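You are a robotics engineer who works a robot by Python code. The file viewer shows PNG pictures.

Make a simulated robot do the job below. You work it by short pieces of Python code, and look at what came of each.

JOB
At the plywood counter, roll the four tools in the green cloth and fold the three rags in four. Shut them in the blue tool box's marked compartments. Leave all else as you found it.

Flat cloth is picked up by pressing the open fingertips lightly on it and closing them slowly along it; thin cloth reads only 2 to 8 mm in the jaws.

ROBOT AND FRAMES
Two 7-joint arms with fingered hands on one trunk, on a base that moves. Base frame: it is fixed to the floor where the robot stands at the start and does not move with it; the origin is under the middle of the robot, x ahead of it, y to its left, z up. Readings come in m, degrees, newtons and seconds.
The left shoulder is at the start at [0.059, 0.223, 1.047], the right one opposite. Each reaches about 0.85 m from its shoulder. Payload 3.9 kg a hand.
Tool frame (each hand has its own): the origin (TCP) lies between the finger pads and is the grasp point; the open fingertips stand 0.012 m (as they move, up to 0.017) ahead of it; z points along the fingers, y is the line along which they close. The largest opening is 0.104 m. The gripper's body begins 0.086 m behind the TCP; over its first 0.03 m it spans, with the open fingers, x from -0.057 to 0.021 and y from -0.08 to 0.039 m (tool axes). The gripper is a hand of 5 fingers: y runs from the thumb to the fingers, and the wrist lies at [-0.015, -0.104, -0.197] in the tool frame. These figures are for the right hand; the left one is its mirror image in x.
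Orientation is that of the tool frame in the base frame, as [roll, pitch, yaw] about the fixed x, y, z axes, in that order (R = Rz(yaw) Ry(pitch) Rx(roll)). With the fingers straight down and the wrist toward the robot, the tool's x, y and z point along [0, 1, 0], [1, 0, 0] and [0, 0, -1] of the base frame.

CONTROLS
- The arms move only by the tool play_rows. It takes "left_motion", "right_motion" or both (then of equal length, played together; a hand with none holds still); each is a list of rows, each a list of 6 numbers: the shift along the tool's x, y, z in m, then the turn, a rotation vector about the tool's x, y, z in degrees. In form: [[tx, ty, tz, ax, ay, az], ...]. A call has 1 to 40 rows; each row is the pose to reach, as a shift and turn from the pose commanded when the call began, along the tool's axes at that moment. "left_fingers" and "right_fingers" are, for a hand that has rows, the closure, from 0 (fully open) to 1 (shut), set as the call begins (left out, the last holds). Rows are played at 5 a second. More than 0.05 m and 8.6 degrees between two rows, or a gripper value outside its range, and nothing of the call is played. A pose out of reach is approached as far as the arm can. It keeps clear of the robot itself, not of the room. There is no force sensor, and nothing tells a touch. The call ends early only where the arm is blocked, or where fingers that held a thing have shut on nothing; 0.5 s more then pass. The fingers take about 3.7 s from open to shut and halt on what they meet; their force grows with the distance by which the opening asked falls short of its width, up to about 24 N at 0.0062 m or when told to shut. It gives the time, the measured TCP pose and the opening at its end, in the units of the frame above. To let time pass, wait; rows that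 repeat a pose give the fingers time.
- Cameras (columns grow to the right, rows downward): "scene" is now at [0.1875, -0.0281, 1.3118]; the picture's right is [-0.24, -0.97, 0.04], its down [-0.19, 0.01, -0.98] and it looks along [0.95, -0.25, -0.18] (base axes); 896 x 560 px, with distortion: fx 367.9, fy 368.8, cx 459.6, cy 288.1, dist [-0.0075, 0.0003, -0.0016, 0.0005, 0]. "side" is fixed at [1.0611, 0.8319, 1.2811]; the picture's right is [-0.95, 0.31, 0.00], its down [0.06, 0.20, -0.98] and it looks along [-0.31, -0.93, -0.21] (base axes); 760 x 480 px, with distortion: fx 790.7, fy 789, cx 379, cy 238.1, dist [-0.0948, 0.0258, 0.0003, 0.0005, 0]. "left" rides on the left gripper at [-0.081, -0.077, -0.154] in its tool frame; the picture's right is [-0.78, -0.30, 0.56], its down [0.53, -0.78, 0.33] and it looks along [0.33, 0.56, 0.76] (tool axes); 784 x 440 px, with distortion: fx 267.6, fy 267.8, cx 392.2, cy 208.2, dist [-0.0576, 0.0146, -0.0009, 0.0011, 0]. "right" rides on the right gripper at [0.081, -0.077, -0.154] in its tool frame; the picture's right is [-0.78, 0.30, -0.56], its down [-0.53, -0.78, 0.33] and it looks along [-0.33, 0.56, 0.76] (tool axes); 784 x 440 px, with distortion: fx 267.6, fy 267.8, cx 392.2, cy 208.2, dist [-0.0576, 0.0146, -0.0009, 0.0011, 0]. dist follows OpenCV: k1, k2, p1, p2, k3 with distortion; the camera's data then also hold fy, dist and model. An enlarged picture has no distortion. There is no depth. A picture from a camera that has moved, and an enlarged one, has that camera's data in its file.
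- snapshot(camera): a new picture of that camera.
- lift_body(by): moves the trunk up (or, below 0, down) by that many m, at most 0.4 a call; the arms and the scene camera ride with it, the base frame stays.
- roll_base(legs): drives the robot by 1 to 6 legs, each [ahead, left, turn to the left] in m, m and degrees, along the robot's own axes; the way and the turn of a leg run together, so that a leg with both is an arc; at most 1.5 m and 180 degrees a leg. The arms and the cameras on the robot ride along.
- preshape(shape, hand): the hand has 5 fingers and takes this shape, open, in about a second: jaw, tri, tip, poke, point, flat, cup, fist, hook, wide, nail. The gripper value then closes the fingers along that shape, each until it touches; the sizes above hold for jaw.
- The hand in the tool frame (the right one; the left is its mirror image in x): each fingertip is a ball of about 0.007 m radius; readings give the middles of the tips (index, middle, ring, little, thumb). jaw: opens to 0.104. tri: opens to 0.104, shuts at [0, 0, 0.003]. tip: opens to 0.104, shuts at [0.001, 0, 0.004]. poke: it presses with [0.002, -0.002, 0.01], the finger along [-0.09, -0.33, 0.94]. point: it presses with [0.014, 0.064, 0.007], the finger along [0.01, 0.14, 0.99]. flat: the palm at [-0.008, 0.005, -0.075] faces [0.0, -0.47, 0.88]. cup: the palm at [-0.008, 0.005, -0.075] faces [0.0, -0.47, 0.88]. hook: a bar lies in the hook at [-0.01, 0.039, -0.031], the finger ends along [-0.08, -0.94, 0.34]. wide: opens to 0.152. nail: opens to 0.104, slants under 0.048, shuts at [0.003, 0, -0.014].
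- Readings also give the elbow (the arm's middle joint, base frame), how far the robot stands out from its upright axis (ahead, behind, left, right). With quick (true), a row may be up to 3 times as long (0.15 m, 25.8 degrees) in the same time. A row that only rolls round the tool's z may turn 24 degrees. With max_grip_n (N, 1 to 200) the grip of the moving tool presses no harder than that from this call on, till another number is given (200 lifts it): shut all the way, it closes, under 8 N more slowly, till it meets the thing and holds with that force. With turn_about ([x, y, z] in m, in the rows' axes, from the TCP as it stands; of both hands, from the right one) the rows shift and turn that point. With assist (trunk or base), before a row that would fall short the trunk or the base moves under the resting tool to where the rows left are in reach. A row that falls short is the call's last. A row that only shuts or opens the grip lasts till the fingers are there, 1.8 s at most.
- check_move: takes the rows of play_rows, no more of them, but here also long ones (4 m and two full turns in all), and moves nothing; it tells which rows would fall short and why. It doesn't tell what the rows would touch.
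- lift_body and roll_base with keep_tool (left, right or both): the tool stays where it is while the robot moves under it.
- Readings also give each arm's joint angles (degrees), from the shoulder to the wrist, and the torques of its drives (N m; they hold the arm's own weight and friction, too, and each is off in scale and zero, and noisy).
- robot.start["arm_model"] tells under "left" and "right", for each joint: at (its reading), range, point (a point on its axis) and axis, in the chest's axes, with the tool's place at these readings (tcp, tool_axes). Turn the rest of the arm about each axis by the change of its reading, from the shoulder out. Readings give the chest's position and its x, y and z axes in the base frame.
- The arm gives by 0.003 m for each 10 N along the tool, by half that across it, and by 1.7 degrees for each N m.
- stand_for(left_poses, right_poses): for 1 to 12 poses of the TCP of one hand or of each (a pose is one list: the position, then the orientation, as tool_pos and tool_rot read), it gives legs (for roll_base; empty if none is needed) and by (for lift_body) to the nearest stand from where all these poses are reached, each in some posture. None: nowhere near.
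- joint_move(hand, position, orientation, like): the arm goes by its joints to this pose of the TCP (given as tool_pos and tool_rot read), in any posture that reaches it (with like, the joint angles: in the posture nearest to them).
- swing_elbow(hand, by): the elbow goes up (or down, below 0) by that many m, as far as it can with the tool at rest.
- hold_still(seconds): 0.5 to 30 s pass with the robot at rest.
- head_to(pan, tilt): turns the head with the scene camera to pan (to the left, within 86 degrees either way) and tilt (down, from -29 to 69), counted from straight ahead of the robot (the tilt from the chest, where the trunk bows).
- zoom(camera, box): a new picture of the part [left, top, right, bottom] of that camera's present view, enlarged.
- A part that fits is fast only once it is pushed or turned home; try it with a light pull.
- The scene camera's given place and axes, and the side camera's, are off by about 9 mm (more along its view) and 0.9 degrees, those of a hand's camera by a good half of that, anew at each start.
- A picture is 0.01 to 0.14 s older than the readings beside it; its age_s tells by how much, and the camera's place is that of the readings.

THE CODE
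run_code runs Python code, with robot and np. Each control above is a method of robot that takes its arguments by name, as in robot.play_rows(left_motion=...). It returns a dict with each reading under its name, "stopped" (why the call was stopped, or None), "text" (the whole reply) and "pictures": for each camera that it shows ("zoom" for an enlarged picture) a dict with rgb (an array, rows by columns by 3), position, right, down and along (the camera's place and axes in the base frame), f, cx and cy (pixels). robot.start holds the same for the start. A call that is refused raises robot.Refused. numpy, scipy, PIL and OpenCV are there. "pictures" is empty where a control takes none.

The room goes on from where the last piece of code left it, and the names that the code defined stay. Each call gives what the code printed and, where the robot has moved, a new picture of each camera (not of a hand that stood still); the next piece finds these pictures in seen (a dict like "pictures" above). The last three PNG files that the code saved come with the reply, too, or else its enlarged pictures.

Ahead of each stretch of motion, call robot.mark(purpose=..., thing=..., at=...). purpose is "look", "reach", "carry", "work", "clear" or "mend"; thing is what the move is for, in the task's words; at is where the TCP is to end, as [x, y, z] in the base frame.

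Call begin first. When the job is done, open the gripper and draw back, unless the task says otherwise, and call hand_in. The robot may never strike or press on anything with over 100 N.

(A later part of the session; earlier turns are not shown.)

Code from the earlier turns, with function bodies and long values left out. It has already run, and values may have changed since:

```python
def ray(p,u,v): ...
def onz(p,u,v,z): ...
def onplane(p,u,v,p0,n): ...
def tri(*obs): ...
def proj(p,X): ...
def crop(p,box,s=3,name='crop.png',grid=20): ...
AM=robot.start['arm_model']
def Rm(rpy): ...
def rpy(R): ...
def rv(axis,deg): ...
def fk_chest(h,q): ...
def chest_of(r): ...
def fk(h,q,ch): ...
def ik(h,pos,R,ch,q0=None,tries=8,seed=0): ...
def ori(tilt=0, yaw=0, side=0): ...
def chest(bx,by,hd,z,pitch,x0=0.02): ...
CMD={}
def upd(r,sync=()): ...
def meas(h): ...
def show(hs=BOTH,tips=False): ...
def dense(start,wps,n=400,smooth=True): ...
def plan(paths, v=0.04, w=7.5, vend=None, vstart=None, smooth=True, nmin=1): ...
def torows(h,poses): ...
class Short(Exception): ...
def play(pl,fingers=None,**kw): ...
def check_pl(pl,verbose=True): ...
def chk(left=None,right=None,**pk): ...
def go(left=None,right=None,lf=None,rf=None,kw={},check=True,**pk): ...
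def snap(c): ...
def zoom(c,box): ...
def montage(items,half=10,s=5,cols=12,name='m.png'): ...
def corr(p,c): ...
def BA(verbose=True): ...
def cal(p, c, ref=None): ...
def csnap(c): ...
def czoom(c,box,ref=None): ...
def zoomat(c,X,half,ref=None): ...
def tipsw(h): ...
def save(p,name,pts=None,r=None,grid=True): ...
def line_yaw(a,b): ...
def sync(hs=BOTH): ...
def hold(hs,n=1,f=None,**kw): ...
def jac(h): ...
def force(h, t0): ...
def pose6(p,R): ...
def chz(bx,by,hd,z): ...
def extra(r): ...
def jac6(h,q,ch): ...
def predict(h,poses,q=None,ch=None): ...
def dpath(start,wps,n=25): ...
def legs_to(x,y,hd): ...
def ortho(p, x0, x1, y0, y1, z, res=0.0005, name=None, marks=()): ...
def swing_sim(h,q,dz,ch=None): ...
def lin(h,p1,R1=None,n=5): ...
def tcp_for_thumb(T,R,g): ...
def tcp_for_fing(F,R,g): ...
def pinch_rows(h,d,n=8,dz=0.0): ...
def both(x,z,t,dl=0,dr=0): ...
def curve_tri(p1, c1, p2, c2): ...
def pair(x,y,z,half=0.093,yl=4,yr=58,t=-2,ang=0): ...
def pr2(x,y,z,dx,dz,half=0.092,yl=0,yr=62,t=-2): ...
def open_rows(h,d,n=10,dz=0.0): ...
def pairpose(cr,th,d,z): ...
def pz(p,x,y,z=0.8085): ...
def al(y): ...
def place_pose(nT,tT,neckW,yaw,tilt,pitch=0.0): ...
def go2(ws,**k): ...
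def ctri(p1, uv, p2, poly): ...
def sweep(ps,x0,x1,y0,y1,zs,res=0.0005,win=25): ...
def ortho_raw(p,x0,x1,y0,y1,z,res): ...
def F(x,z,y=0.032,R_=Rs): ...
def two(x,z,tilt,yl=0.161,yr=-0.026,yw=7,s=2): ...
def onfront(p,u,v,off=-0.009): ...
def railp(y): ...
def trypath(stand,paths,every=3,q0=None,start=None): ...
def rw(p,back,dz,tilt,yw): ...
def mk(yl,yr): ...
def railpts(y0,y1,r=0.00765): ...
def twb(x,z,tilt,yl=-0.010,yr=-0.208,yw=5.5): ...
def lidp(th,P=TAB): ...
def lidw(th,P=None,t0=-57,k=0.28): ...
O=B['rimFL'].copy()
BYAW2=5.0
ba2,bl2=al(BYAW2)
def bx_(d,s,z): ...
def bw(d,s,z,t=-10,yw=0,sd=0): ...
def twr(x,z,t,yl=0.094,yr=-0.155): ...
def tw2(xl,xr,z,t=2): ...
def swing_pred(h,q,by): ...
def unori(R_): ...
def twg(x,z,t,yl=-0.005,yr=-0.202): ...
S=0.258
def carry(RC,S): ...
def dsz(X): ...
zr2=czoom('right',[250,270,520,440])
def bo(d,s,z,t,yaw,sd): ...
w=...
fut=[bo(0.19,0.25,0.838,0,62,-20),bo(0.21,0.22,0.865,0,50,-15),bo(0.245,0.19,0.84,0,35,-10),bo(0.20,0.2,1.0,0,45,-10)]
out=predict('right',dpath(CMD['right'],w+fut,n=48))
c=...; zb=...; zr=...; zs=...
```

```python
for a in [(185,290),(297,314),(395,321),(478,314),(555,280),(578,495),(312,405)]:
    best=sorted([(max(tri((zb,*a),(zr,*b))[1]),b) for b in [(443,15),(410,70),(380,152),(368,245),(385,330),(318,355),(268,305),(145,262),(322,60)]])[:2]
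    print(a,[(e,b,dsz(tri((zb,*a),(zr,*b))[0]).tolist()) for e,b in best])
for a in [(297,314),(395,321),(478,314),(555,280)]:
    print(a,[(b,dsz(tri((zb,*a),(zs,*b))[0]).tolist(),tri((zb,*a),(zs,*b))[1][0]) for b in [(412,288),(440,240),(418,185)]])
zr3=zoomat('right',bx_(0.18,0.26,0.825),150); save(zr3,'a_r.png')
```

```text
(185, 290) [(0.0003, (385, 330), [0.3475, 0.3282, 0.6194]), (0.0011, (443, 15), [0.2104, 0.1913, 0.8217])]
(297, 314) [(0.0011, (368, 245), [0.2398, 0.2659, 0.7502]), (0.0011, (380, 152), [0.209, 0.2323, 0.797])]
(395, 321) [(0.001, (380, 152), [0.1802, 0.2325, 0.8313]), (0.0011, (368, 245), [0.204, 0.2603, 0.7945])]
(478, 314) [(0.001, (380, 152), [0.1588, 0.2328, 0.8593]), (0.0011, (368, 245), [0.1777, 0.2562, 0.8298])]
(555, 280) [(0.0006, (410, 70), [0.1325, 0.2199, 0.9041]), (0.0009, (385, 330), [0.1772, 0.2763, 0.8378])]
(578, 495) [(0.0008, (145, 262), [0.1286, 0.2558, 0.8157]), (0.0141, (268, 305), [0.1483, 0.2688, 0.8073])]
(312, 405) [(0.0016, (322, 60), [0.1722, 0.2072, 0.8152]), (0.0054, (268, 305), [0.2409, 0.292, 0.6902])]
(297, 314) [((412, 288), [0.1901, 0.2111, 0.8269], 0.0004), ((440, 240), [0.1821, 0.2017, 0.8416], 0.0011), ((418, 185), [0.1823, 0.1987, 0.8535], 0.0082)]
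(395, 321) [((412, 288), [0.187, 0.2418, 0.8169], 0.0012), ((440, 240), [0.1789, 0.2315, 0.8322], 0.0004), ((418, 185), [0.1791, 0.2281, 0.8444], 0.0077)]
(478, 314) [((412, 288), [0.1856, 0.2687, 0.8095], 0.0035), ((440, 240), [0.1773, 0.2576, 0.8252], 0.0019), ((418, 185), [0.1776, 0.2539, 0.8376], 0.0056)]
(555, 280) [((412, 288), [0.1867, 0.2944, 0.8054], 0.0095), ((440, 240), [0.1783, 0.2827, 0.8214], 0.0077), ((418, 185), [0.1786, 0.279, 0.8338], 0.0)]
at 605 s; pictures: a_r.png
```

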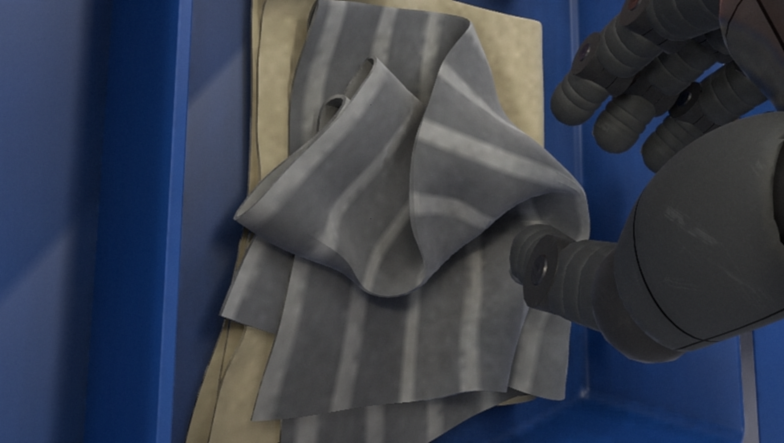

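```python
go(right=[bo(0.197,0.242,0.862,1,66,-16),bo(0.198,0.242,0.834,-1,67,-14)],rf=0.53,v=0.01,vend=0.004,nmin=7); show(('right',),True)
print([dsz(t).tolist() for t in tipsw('right')])
c=bx_(0.19,S,0.825)
zs=zoomat('side',c,60); save(zs,'a_s.png')
zb=zoomat('scene',c,55); save(zb,'a_b.png')
zr=zoomat('right',bx_(0.19,0.245,0.83),150); save(zr,'a_r.png')
```

```text
t=607.1 stopped=None base=[0.4928, -0.0588, -2.1] chest=[0.467, -0.0558, 1.2361]
 right pos=[1.0344, -0.5153, 0.8331] rot=[179.2, 14.1, 156.6] gap=0.0466 err=[ 0.7  0.6 -0.9] 0.3deg q=[61.6, 50.3, -77.1, 42.9, 126.9, -55.9, -102.4] elbow=[0.686, -0.527, 1.132]
   tips=[[1.0426, -0.4847, 0.8276], [1.0577, -0.4906, 0.8323], [1.0714, -0.4963, 0.8397], [1.0835, -0.5001, 0.8555], [1.0228, -0.5444, 0.8296]] tq=[20.33, 7.12, 3.98, -0.34, 0.61, 0.28, 0.07]
[[0.2096, 0.2117, 0.8276], [0.2241, 0.2188, 0.8323], [0.2372, 0.2258, 0.8397], [0.249, 0.2306, 0.8555], [0.1846, 0.2695, 0.8296]]
at 607 s; pictures: scene, right, side, a_s.png, a_b.png, a_r.png
```

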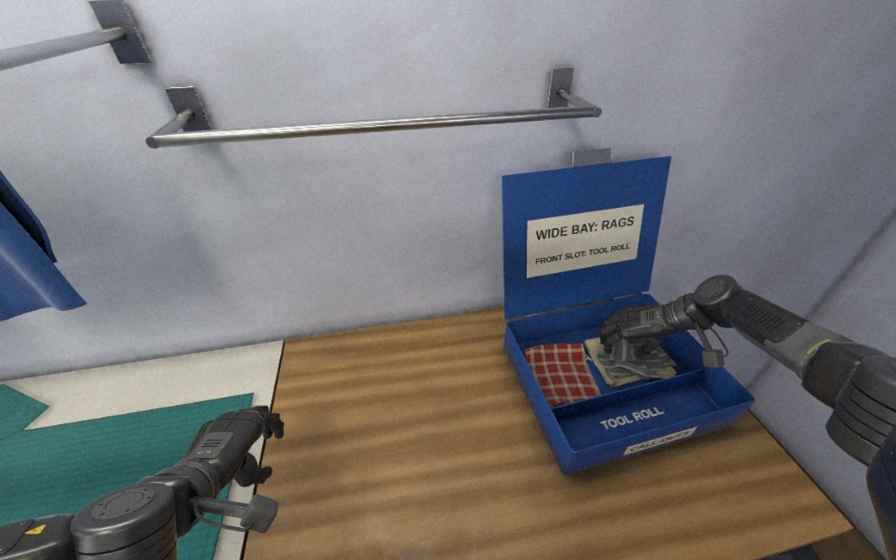

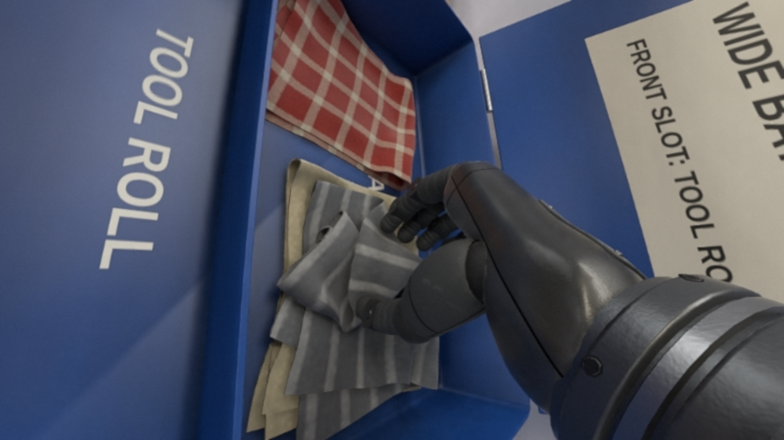

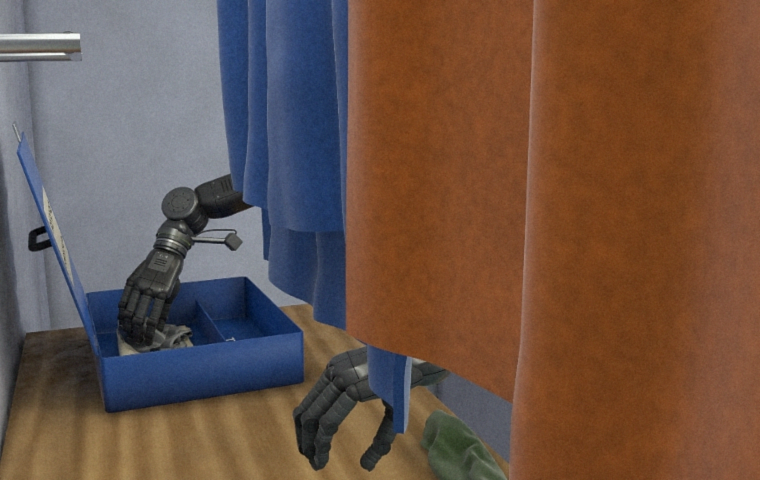

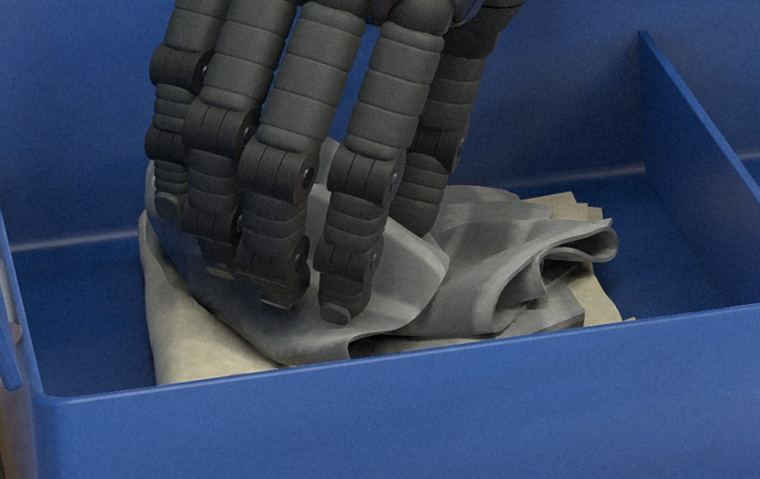

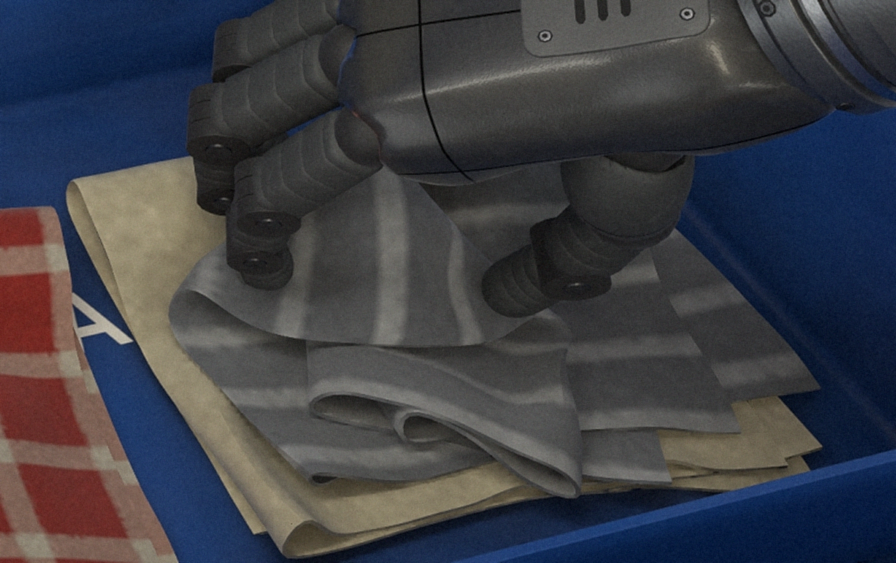

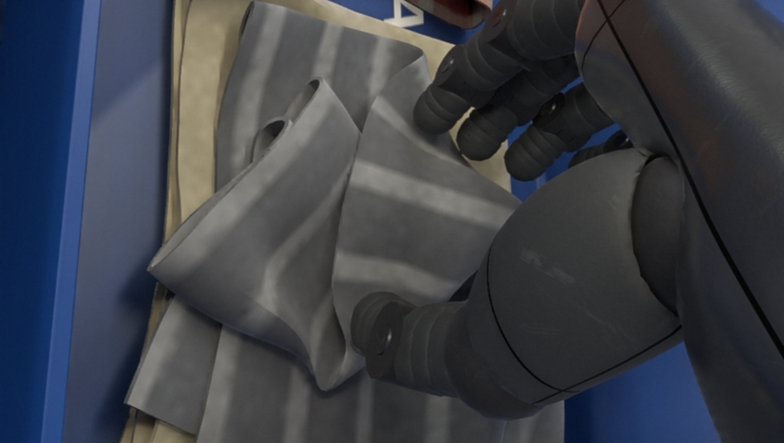

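```python
rows=lin('right',bx_(0.201,0.241,0.8325),ori(-1,67,-14),n=4)
play({'right':rows+[rows[-1]]*2},{'right':1.0},max_grip_n=18); show(('right',),True)
c=bx_(0.19,S,0.83)
zb=zoomat('scene',c,55); save(zb,'a_b0.png')
go(right=[bo(0.205,0.235,0.86,-1,65,-14)],v=0.008); show(('right',))
zb=zoomat('scene',c,55); save(zb,'a_b.png')
zs=zoomat('side',c,60); save(zs,'a_s.png')
```

```text
t=610.5 stopped=None base=[0.4928, -0.0588, -2.1] chest=[0.4669, -0.0558, 1.236]
 right pos=[1.0374, -0.5141, 0.8323] rot=[179.3, 14.1, 156.6] gap=0.0 err=[ 0.8  0.6 -0.2] 0.4deg q=[61.7, 49.5, -76.9, 41.7, 126.8, -56.1, -102.7] elbow=[0.689, -0.524, 1.131]
   tips=[[1.0324, -0.5088, 0.8258], [1.0494, -0.5136, 0.8298], [1.0618, -0.524, 0.8385], [1.0743, -0.5282, 0.8542], [1.0376, -0.5222, 0.83]] tq=[20.57, 7.0, 3.86, -0.44, 0.61, 0.24, 0.06]
t=611.7 stopped=None base=[0.4928, -0.0588, -2.1] chest=[0.4669, -0.0558, 1.2374]
 right pos=[1.0411, -0.5078, 0.8591] rot=[179.1, 14.0, 154.9] gap=0.0 err=[ 1.   0.5 -0.9] 0.2deg q=[64.9, 52.4, -79.9, 48.2, 125.9, -54.0, -96.2] elbow=[0.683, -0.535, 1.148]
at 612 s; pictures: scene, right, side, a_b0.png, a_b.png, a_s.png
```

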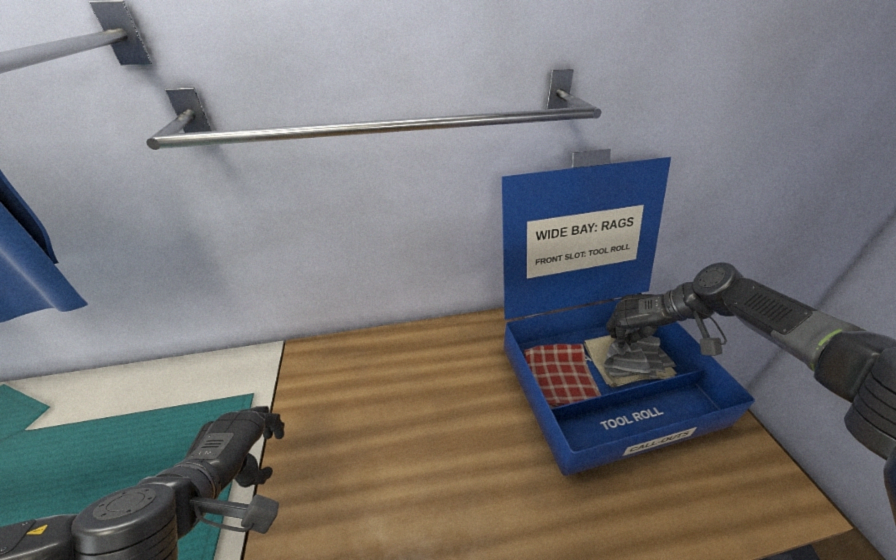

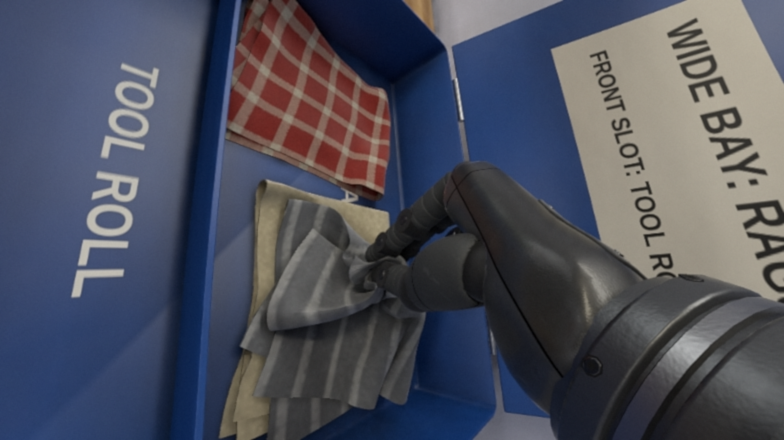

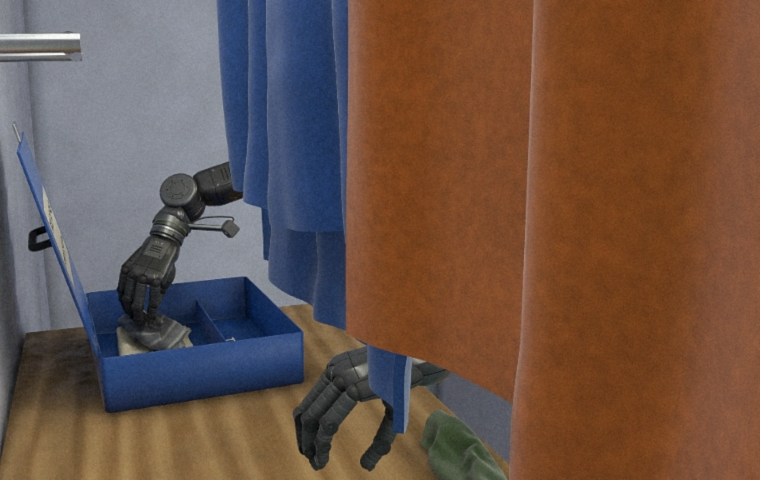

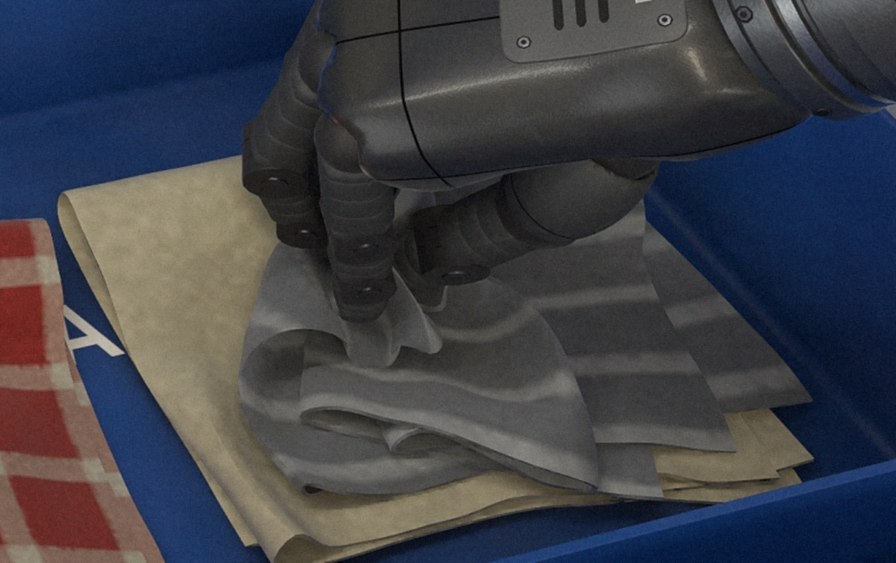

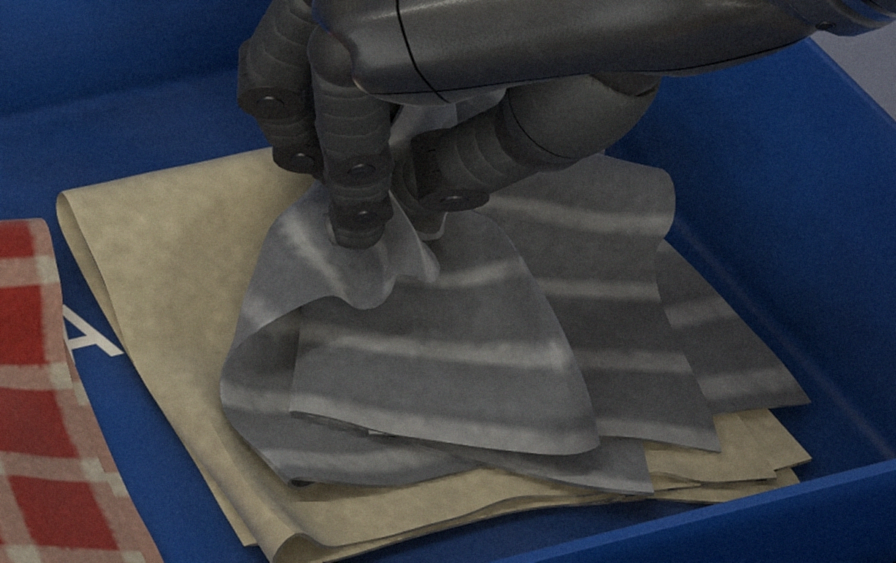

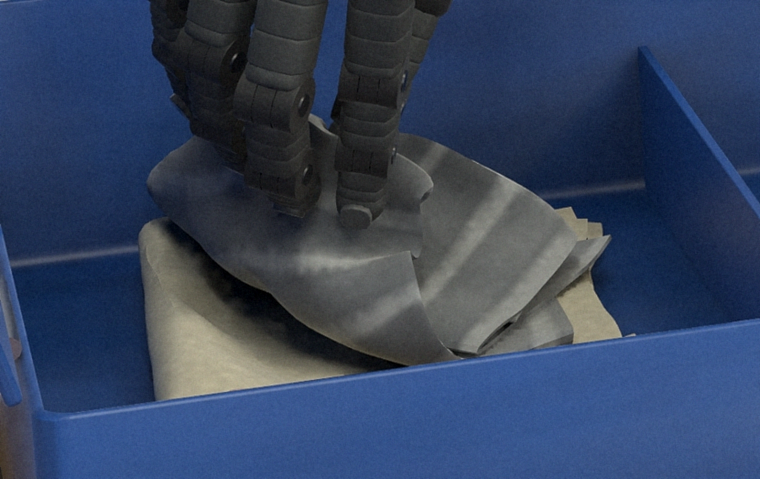

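```python
w=[bo(0.20,0.235,0.92,0,58,-8),bo(0.175,0.225,1.015,0,45,8)]
go(right=w,v=0.018,vstart=0.008,w=5); show(('right',))
c=CMD['right'][0]-[0,0,0.08]
zs=zoomat('side',c,110); save(zs,'a_s.png')
zb=zoomat('scene',c,100); save(zb,'a_b.png')
zr=zoomat('right',c,150); save(zr,'a_r.png')
```

```text
t=614.2 stopped=None base=[0.4928, -0.0588, -2.1] chest=[0.4667, -0.056, 1.2377]
 right pos=[1.0109, -0.5009, 1.0146] rot=[-180.0, -8.3, 135.0] gap=0.0 err=[ 1.6  0.1 -0.4] 0.3deg q=[83.4, 59.7, -83.5, 57.3, 121.0, -71.2, -53.3] elbow=[0.667, -0.56, 1.218]
at 615 s; pictures: scene, right, side, a_s.png, a_b.png, a_r.png
```

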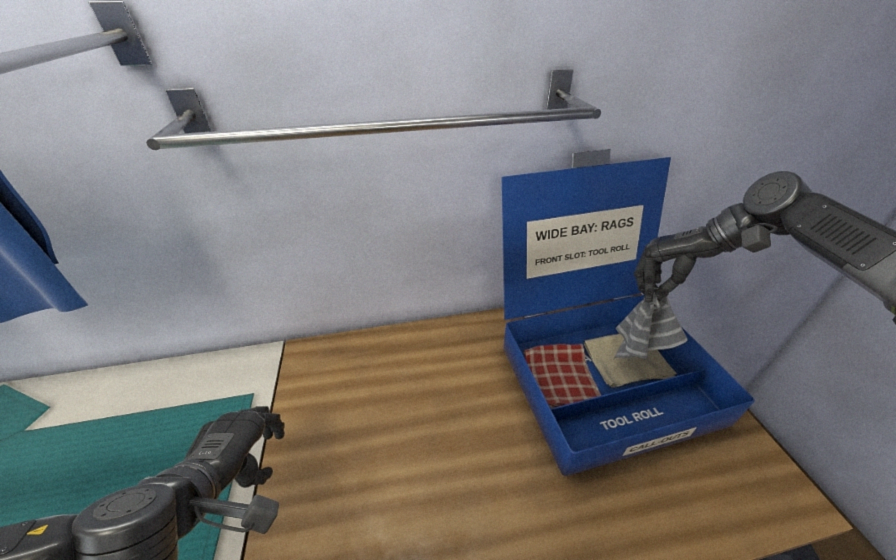

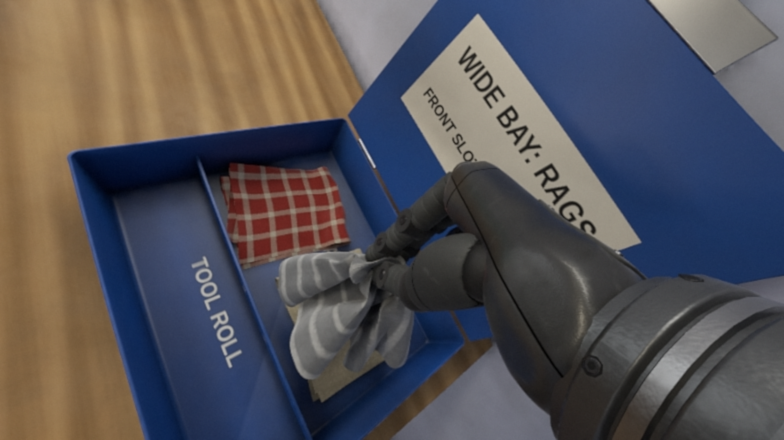

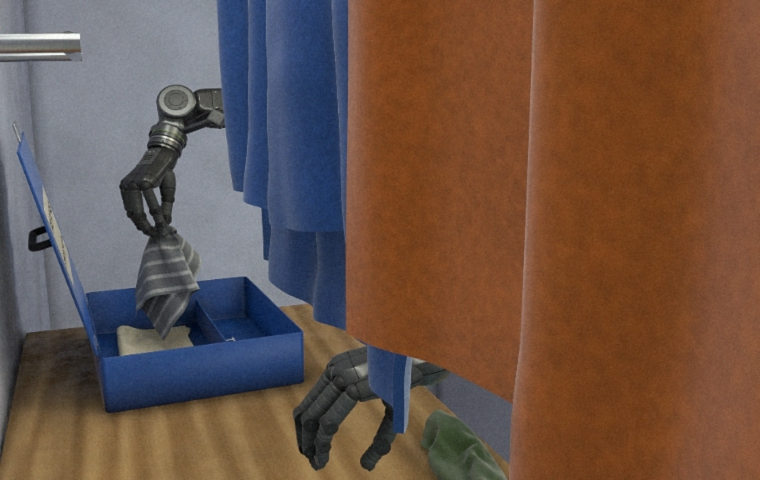

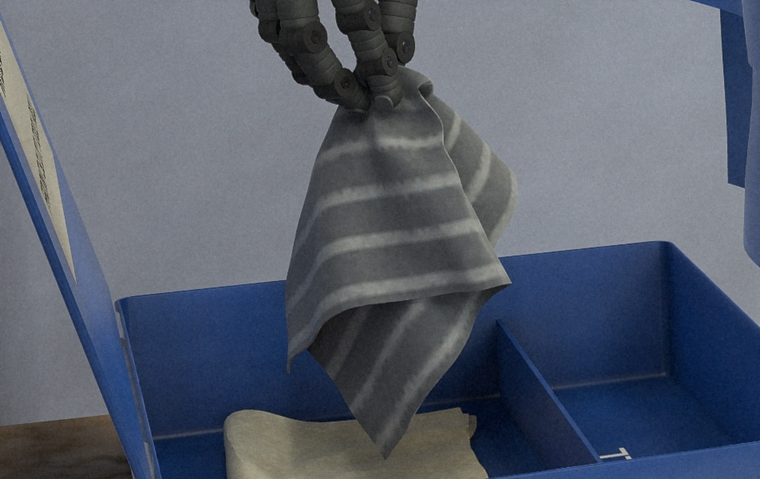

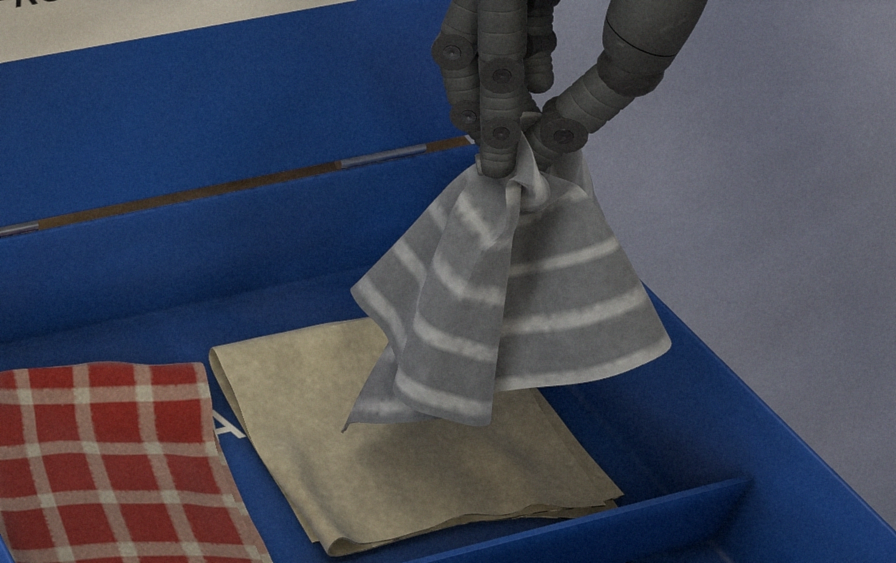

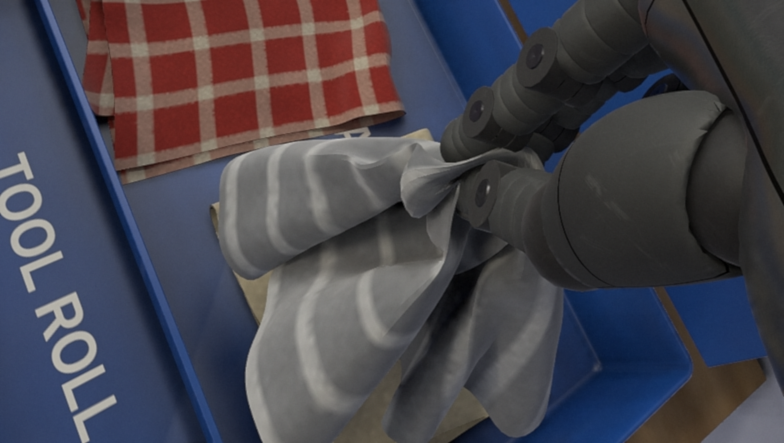

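```python
def tryclose(sp,sd,yw,t=-2,z=0.90,xc=0.93,yc=-0.06):
    L=(np.array([xc,yc+sp/2,z]),ori(t,-yw,-sd)); R_=(np.array([xc,yc-sp/2,z]),ori(t,yw,sd))
    L0=(np.array([xc,yc+0.14,z+0.02]),L[1]); R0_=(np.array([xc,yc-0.14,z+0.1]),R_[1])
    pl=plan({'left':[L0,L],'right':[R0_,R_]})
    r=robot.check_move(**{h+'_motion':torows(h,pl[h][:40]) for h in pl})
    camL=L[0]+L[1]@np.array([-0.081,-0.077,-0.154]); camR=R_[0]+R_[1]@np.array([0.081,-0.077,-0.154])
    return round(camL[1]-camR[1],3),[l for l in r['text'].split('\n') if 'fingertips at' not in l][:2]
for sp,sd,yw in [(0.19,0,5),(0.11,0,0),(0.11,10,8),(0.11,12,10),(0.11,15,8),(0.10,15,10),(0.115,12,8)]:
    print(sp,sd,yw,tryclose(sp,sd,yw))
print([np.round(np.linalg.norm(np.array(AM['right']['point'][i+2])-np.array(AM['right']['point'][i])),3) for i in (1,3)] if 'point' in AM['right'] else AM['right'].keys())
```

```text
0.19 0 5 (np.float64(0.043), ['every row is in reach'])
0.11 0 0 (np.float64(-0.052), ['every row is in reach'])
0.11 10 8 (np.float64(0.028), ['every row is in reach'])
0.11 12 10 (np.float64(0.046), ['every row is in reach'])
0.11 15 8 (np.float64(0.057), ['every row is in reach'])
0.1 15 10 (np.float64(0.053), ['every row is in reach'])
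0.115 12 8 (np.float64(0.045), ['every row is in reach'])
[np.float64(0.328), np.float64(0.303)]
at 615 s; pictures: scene, side
```

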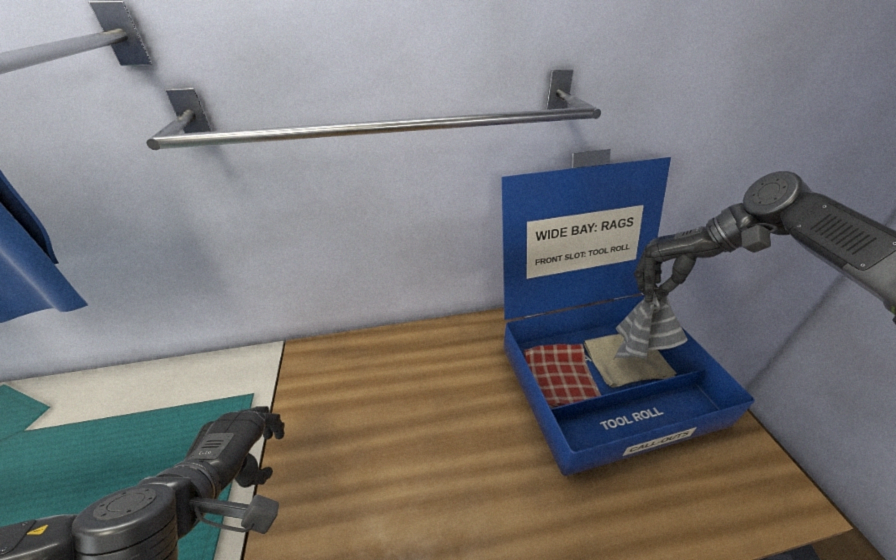

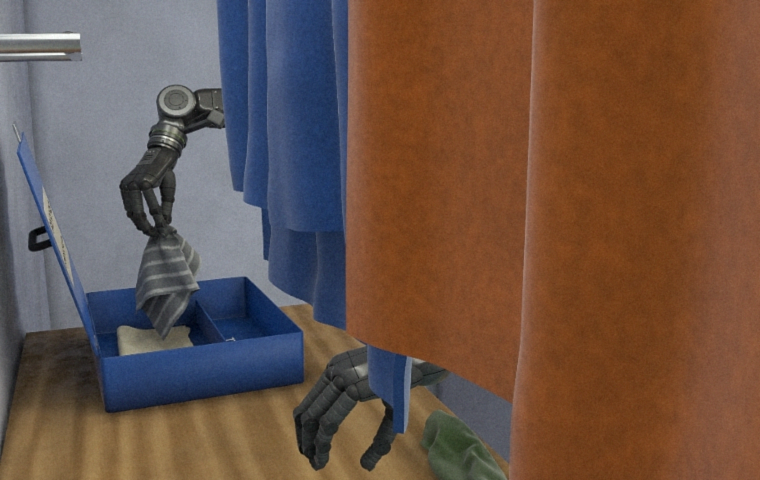

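```python
robot.mark(purpose='mend',thing='grey striped rag',at=[1.03,-0.10,1.10])
w=[(np.array([1.005,-0.44,1.075]),ori(-3,38,6)),(np.array([1.01,-0.26,1.10]),ori(-6,18,3)),(np.array([1.03,-0.10,1.10]),ori(-8,0,0))]
go(right=w,v=0.03,vstart=0.012,vend=0.008); show(('right',))
c=CMD['right'][0]-[0,0,0.08]
zs=zoomat('side',c,130); save(zs,'a_s.png')
zb=zoomat('scene',c,100); save(zb,'a_b.png')
zr=zoomat('right',c,150); save(zr,'a_r.png')
```

```text
t=619.7 stopped=None base=[0.4928, -0.0588, -2.1] chest=[0.4673, -0.0538, 1.237]
 right pos=[1.0312, -0.0984, 1.0992] rot=[172.1, 0.1, 89.9] gap=0.0 err=[ 1.2  1.6 -0.8] 0.2deg q=[100.4, 22.7, -94.6, 99.7, 54.8, -77.4, 80.3] elbow=[0.798, -0.4, 1.29]
at 620 s; pictures: scene, right, side, a_s.png, a_b.png, a_r.png
```

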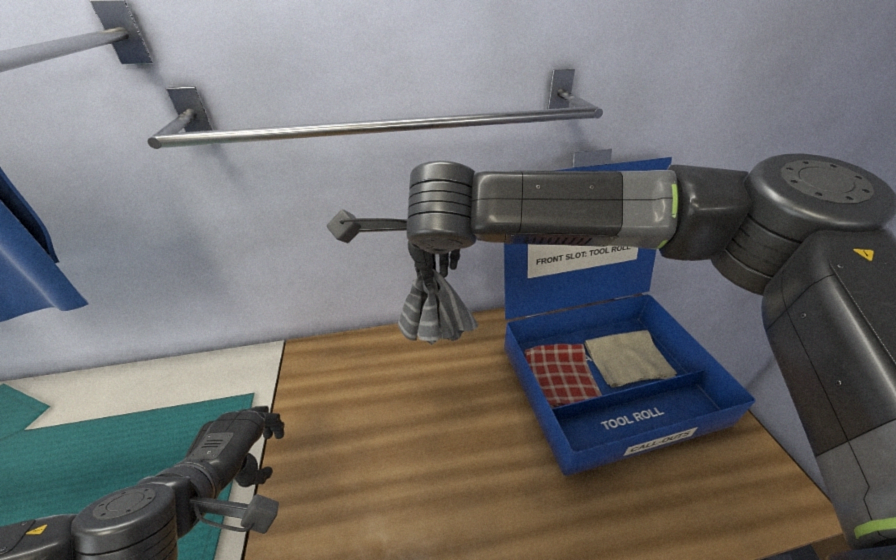

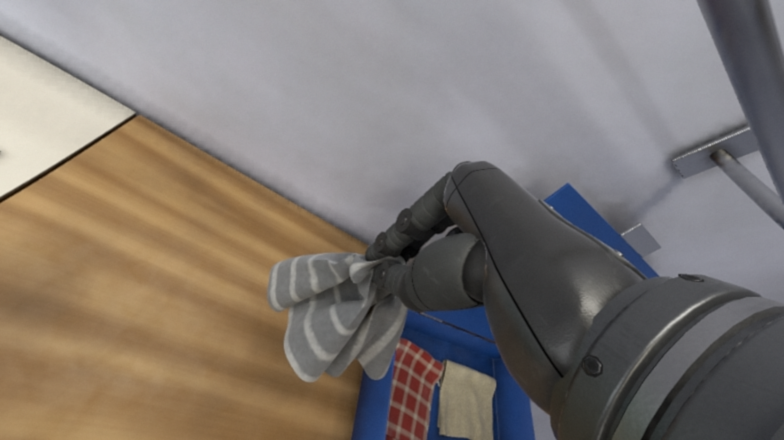

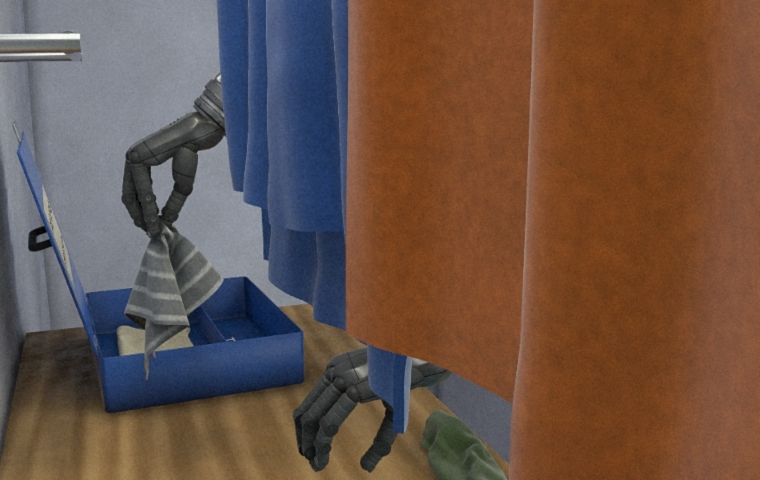

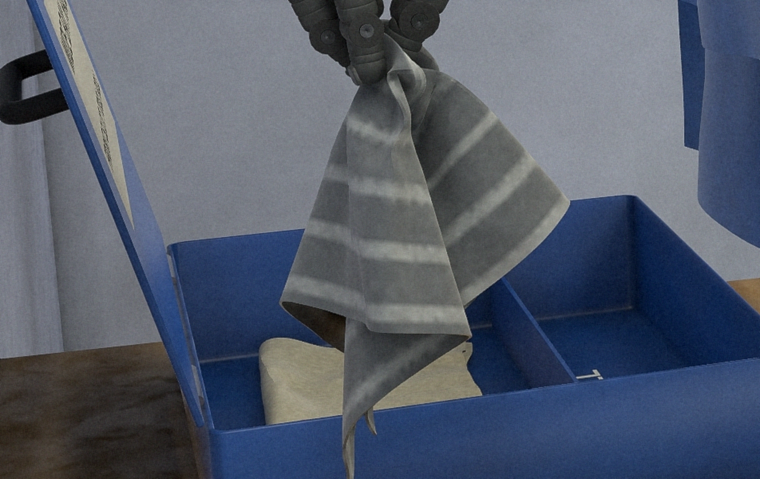

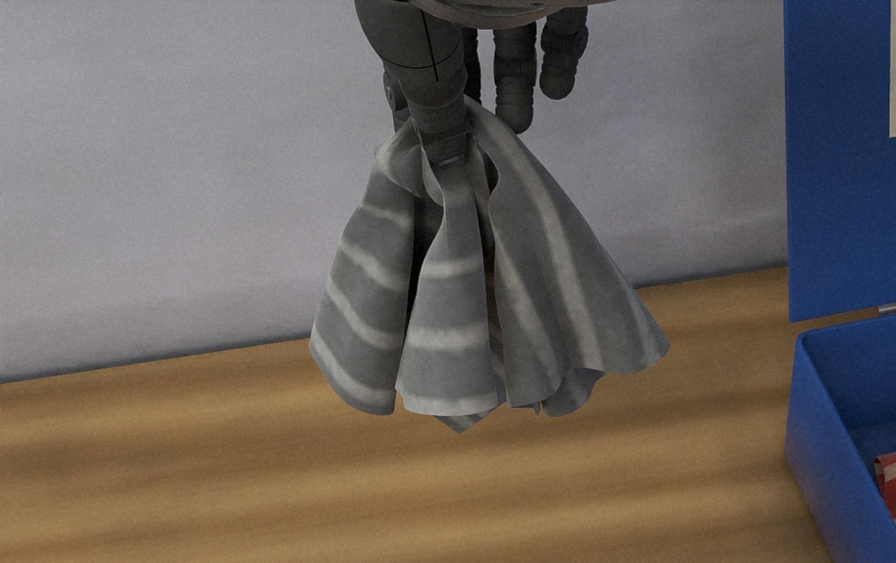

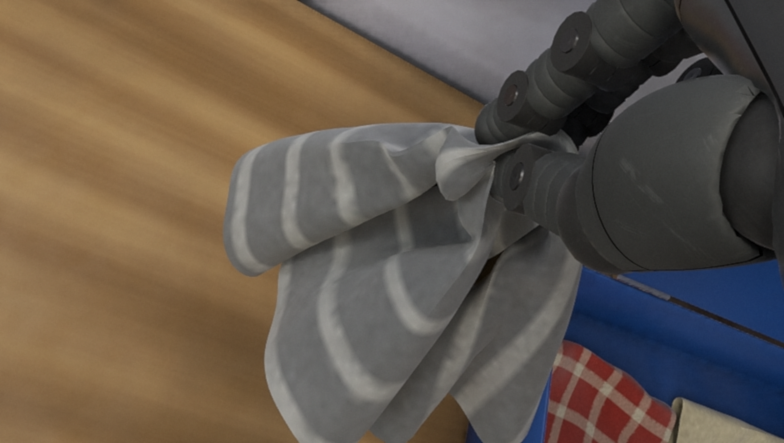

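```python
P_={}
for n,obs in dict(A=[(zb,394,414),(zs,471,337),(zr,252,276)],A2=[(zb,394,414),(zs,471,337)],Ahem=[(zb,310,345),(zs,365,325)],Ahem_r=[(zb,310,345),(zr,228,190)],Aedge=[(zb,412,270),(zs,437,215)],B1=[(zb,498,405),(zs,570,203)],B2=[(zb,450,415),(zs,570,203)],B3=[(zb,398,390),(zs,520,262)],low=[(zb,460,433),(zs,353,485)],low2=[(zb,538,415),(zs,378,435)],far=[(zb,400,330),(zs,281,303)]).items():
    X,e=tri(*obs); P_[n]=X; print(n,np.round(X,4),e)
zr=zoomat('right',c,210); save(zr,'a_r.png')
zl=zoomat('left',c,120); save(zl,'a_l.png')
zs2=zoomat('side',c-[0,0,0.02],150); save(zs2,'a_s.png')
```

```text
A [ 1.0009 -0.0713  0.9833] [0.0023, 0.0012, 0.0022]
A2 [ 1.0003 -0.0732  0.9833] [0.0011, 0.0011]
Ahem [ 1.0378 -0.0456  0.9963] [0.0053, 0.0053]
Ahem_r [ 1.0148 -0.045   1.0118] [0.0007, 0.0007]
Aedge [ 1.0139 -0.0844  1.0367] [0.0059, 0.0059]
B1 [ 0.9553 -0.1083  1.0285] [0.0026, 0.0026]
B2 [ 0.9551 -0.0923  1.0308] [0.0002, 0.0002]
B3 [ 0.9806 -0.0751  1.0143] [0.0031, 0.0031]
low [ 1.0491 -0.1004  0.9136] [0.0003, 0.0003]
low2 [ 1.0393 -0.1325  0.9251] [0.0034, 0.0034]
far [ 1.0618 -0.0827  0.9891] [0.0157, 0.0157]
at 620 s; pictures: a_r.png, a_l.png, a_s.png
```

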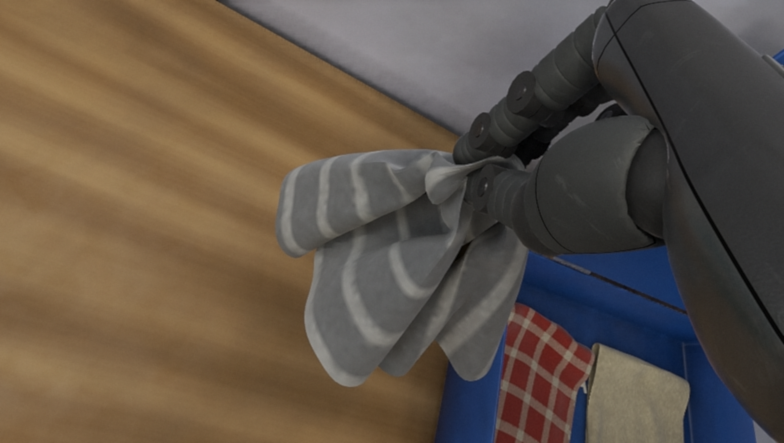

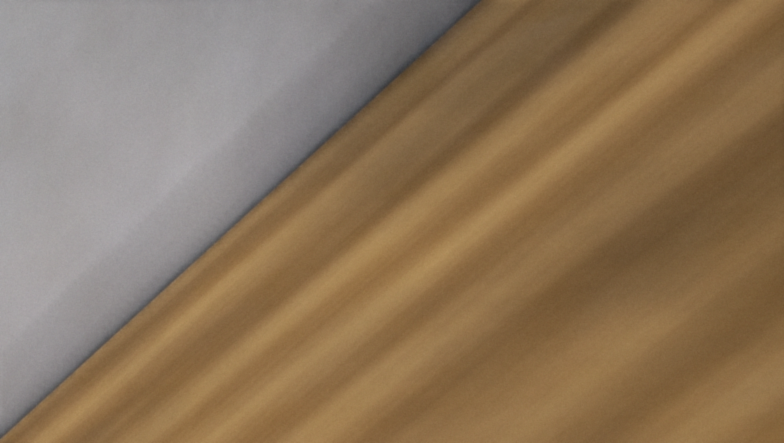

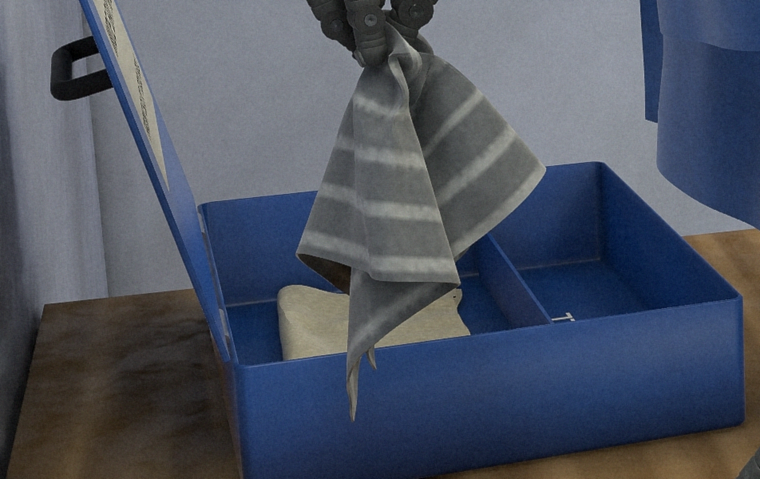

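```python
pR0=np.array([1.03,-0.10,1.10]); Rz=rv([0,0,1],-45)
tip=pR0+Rz@(np.array([0.955,-0.094,1.031])-meas('right')[0]); print(tip)
RL=ori(0,45,-72)
gl=tip+Rz@np.array([0.020,0,0.004])
wl=[(np.array([0.885,0.12,0.97]),ori(-10,12,-30)),(gl-0.075*RL[:,2],RL)]
wr=[(pR0,ori(-8,-25)),(pR0,ori(-8,-45))]
for h,w in (('left',wl+[(gl,RL),(np.array([0.98,0.0,1.12]),ori(-10,15,-30)),(np.array([1.0,0.03,1.16]),ori(-15,0,0))]),('right',wr)):
    out=predict(h,dpath(CMD[h],w,n=30)); print(h)
    for o in out[::4]+[out[-1]]: print('   ',np.round(o[0]),np.round(o[1],3),np.round(o[2],3),round(o[3],4))
print(chk(left=wl,right=wr))
```

```text
[ 0.9792 -0.043   1.0318]
left
    [  64.   71. -102.  138.   -2.  -62.   92.] [0.638 0.468 1.177] [0.726 0.197 1.076] 0.0
    [ 65.  74. -96. 140.   6. -55. 110.] [0.625 0.475 1.187] [0.732 0.204 1.106] 0.0
    [ 61.  69. -91. 143.  -2. -63. 136.] [0.647 0.462 1.167] [0.721 0.173 1.117] 0.0
    [ 56.  49. -85. 140. -12. -83. 155.] [0.714 0.397 1.108] [0.725 0.094 1.117] 0.0
    [ 55.  30. -83. 120. -17. -84. 162.] [0.761 0.307 1.067] [0.784 0.005 1.083] 0.0
    [ 69.  38. -82. 127.   9. -80. 138.] [0.776 0.346 1.142] [0.801 0.045 1.164] 0.0
    [ 87.  43. -80. 126.  40. -78. 109.] [0.775 0.37  1.222] [0.824 0.074 1.262] 0.0
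    [ 98.  39. -84. 119.  50. -87.  86.] [0.789 0.347 1.275] [0.842 0.052 1.314] 0.0
    [101.  37. -85. 117.  51. -88.  81.] [0.791 0.34  1.286] [0.848 0.045 1.323] 0.0
right
    [100.  23. -95. 100.  55. -77.  80.] [ 0.797 -0.4    1.29 ] [ 0.899 -0.115  1.281] 0.0
    [101.  21. -95.  99.  54. -82.  86.] [ 0.801 -0.388  1.292] [ 0.898 -0.101  1.281] 0.0
    [101.  19. -95.  97.  55. -87.  91.] [ 0.806 -0.375  1.294] [ 0.899 -0.087  1.281] 0.0
    [101.  16. -95.  95.  55. -91.  96.] [ 0.809 -0.361  1.295] [ 0.901 -0.072  1.281] 0.0
    [101.  14. -95.  93.  56. -95. 100.] [ 0.813 -0.347  1.295] [ 0.905 -0.059  1.281] 0.0
    [101.  11. -95.  90.  57. -99. 104.] [ 0.816 -0.333  1.295] [ 0.91  -0.045  1.281] 0.0
    [ 101.    9.  -95.   86.   58. -103.  108.] [ 0.818 -0.319  1.294] [ 0.917 -0.033  1.281] 0.0
    [ 100.    6.  -95.   83.   59. -107.  112.] [ 0.82  -0.305  1.292] [ 0.925 -0.021  1.281] 0.0
    [ 100.    6.  -95.   82.   59. -107.  113.] [ 0.82  -0.302  1.292] [ 0.927 -0.018  1.281] 0.0
check 12 rows: every row is in reach
True
at 620 s; pictures: scene, side
```

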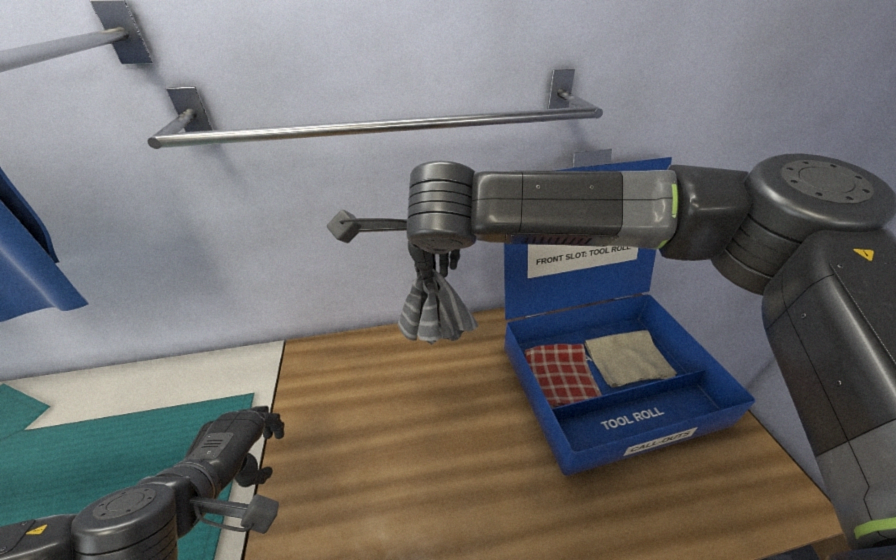

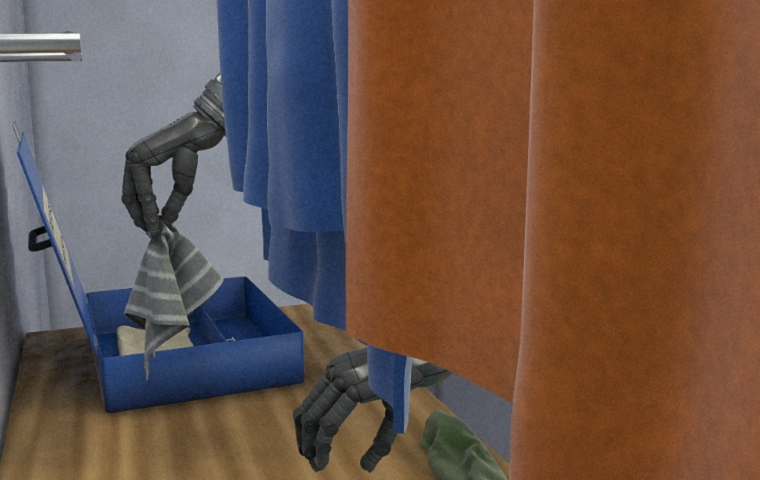

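```python
robot.mark(purpose='mend',thing='grey striped rag',at=gl.tolist())
go(left=wl,right=wr,lf=0.52,v=0.03,w=6,vend=0.008); show(tips=True)
c=gl
zs=zoomat('side',c,110); save(zs,'a_s.png',pts=[gl,tip])
zb=zoomat('scene',c,90); save(zb,'a_b.png',pts=[gl,tip])
zl=zoomat('left',c,120); save(zl,'a_l.png',pts=[gl,tip])
```

```text
t=624.2 stopped=None base=[0.4928, -0.0588, -2.1] chest=[0.4679, -0.0541, 1.2363]
 left pos=[0.9434, -0.0053, 1.0579] rot=[-179.4, 72.0, 135.6] gap=0.0477 err=[ 0.5  1.4 -1.1] 0.2deg q=[46.8, 40.2, -76.2, 135.6, -19.1, -86.5, 156.5] elbow=[0.716, 0.355, 1.059]
   tips=[[0.9696, 0.0131, 1.0621], [0.9667, 0.0175, 1.0457], [0.9599, 0.0236, 1.0323], [0.9496, 0.036, 1.0213], [0.9212, -0.0312, 1.0565]] tq=[14.67, 3.19, 5.04, 4.51, -1.09, 0.22, -0.06]
 right pos=[1.0312, -0.0997, 1.0986] rot=[172.0, 0.3, 45.2] gap=0.0 err=[ 1.2  0.3 -1.4] 0.4deg q=[102.0, 4.9, -97.5, 81.2, 61.9, -105.9, 113.2] elbow=[0.818, -0.301, 1.3]
   tips=[[1.0393, -0.0966, 1.0948], [1.0284, -0.1109, 1.0943], [1.0117, -0.1181, 1.0989], [1.0007, -0.1308, 1.1106], [1.0244, -0.0968, 1.0946]] tq=[24.07, 2.02, 4.66, -2.08, -0.93, -0.06, 0.12]
at 625 s; pictures: scene, right, left, side, a_s.png, a_b.png, a_l.png
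```

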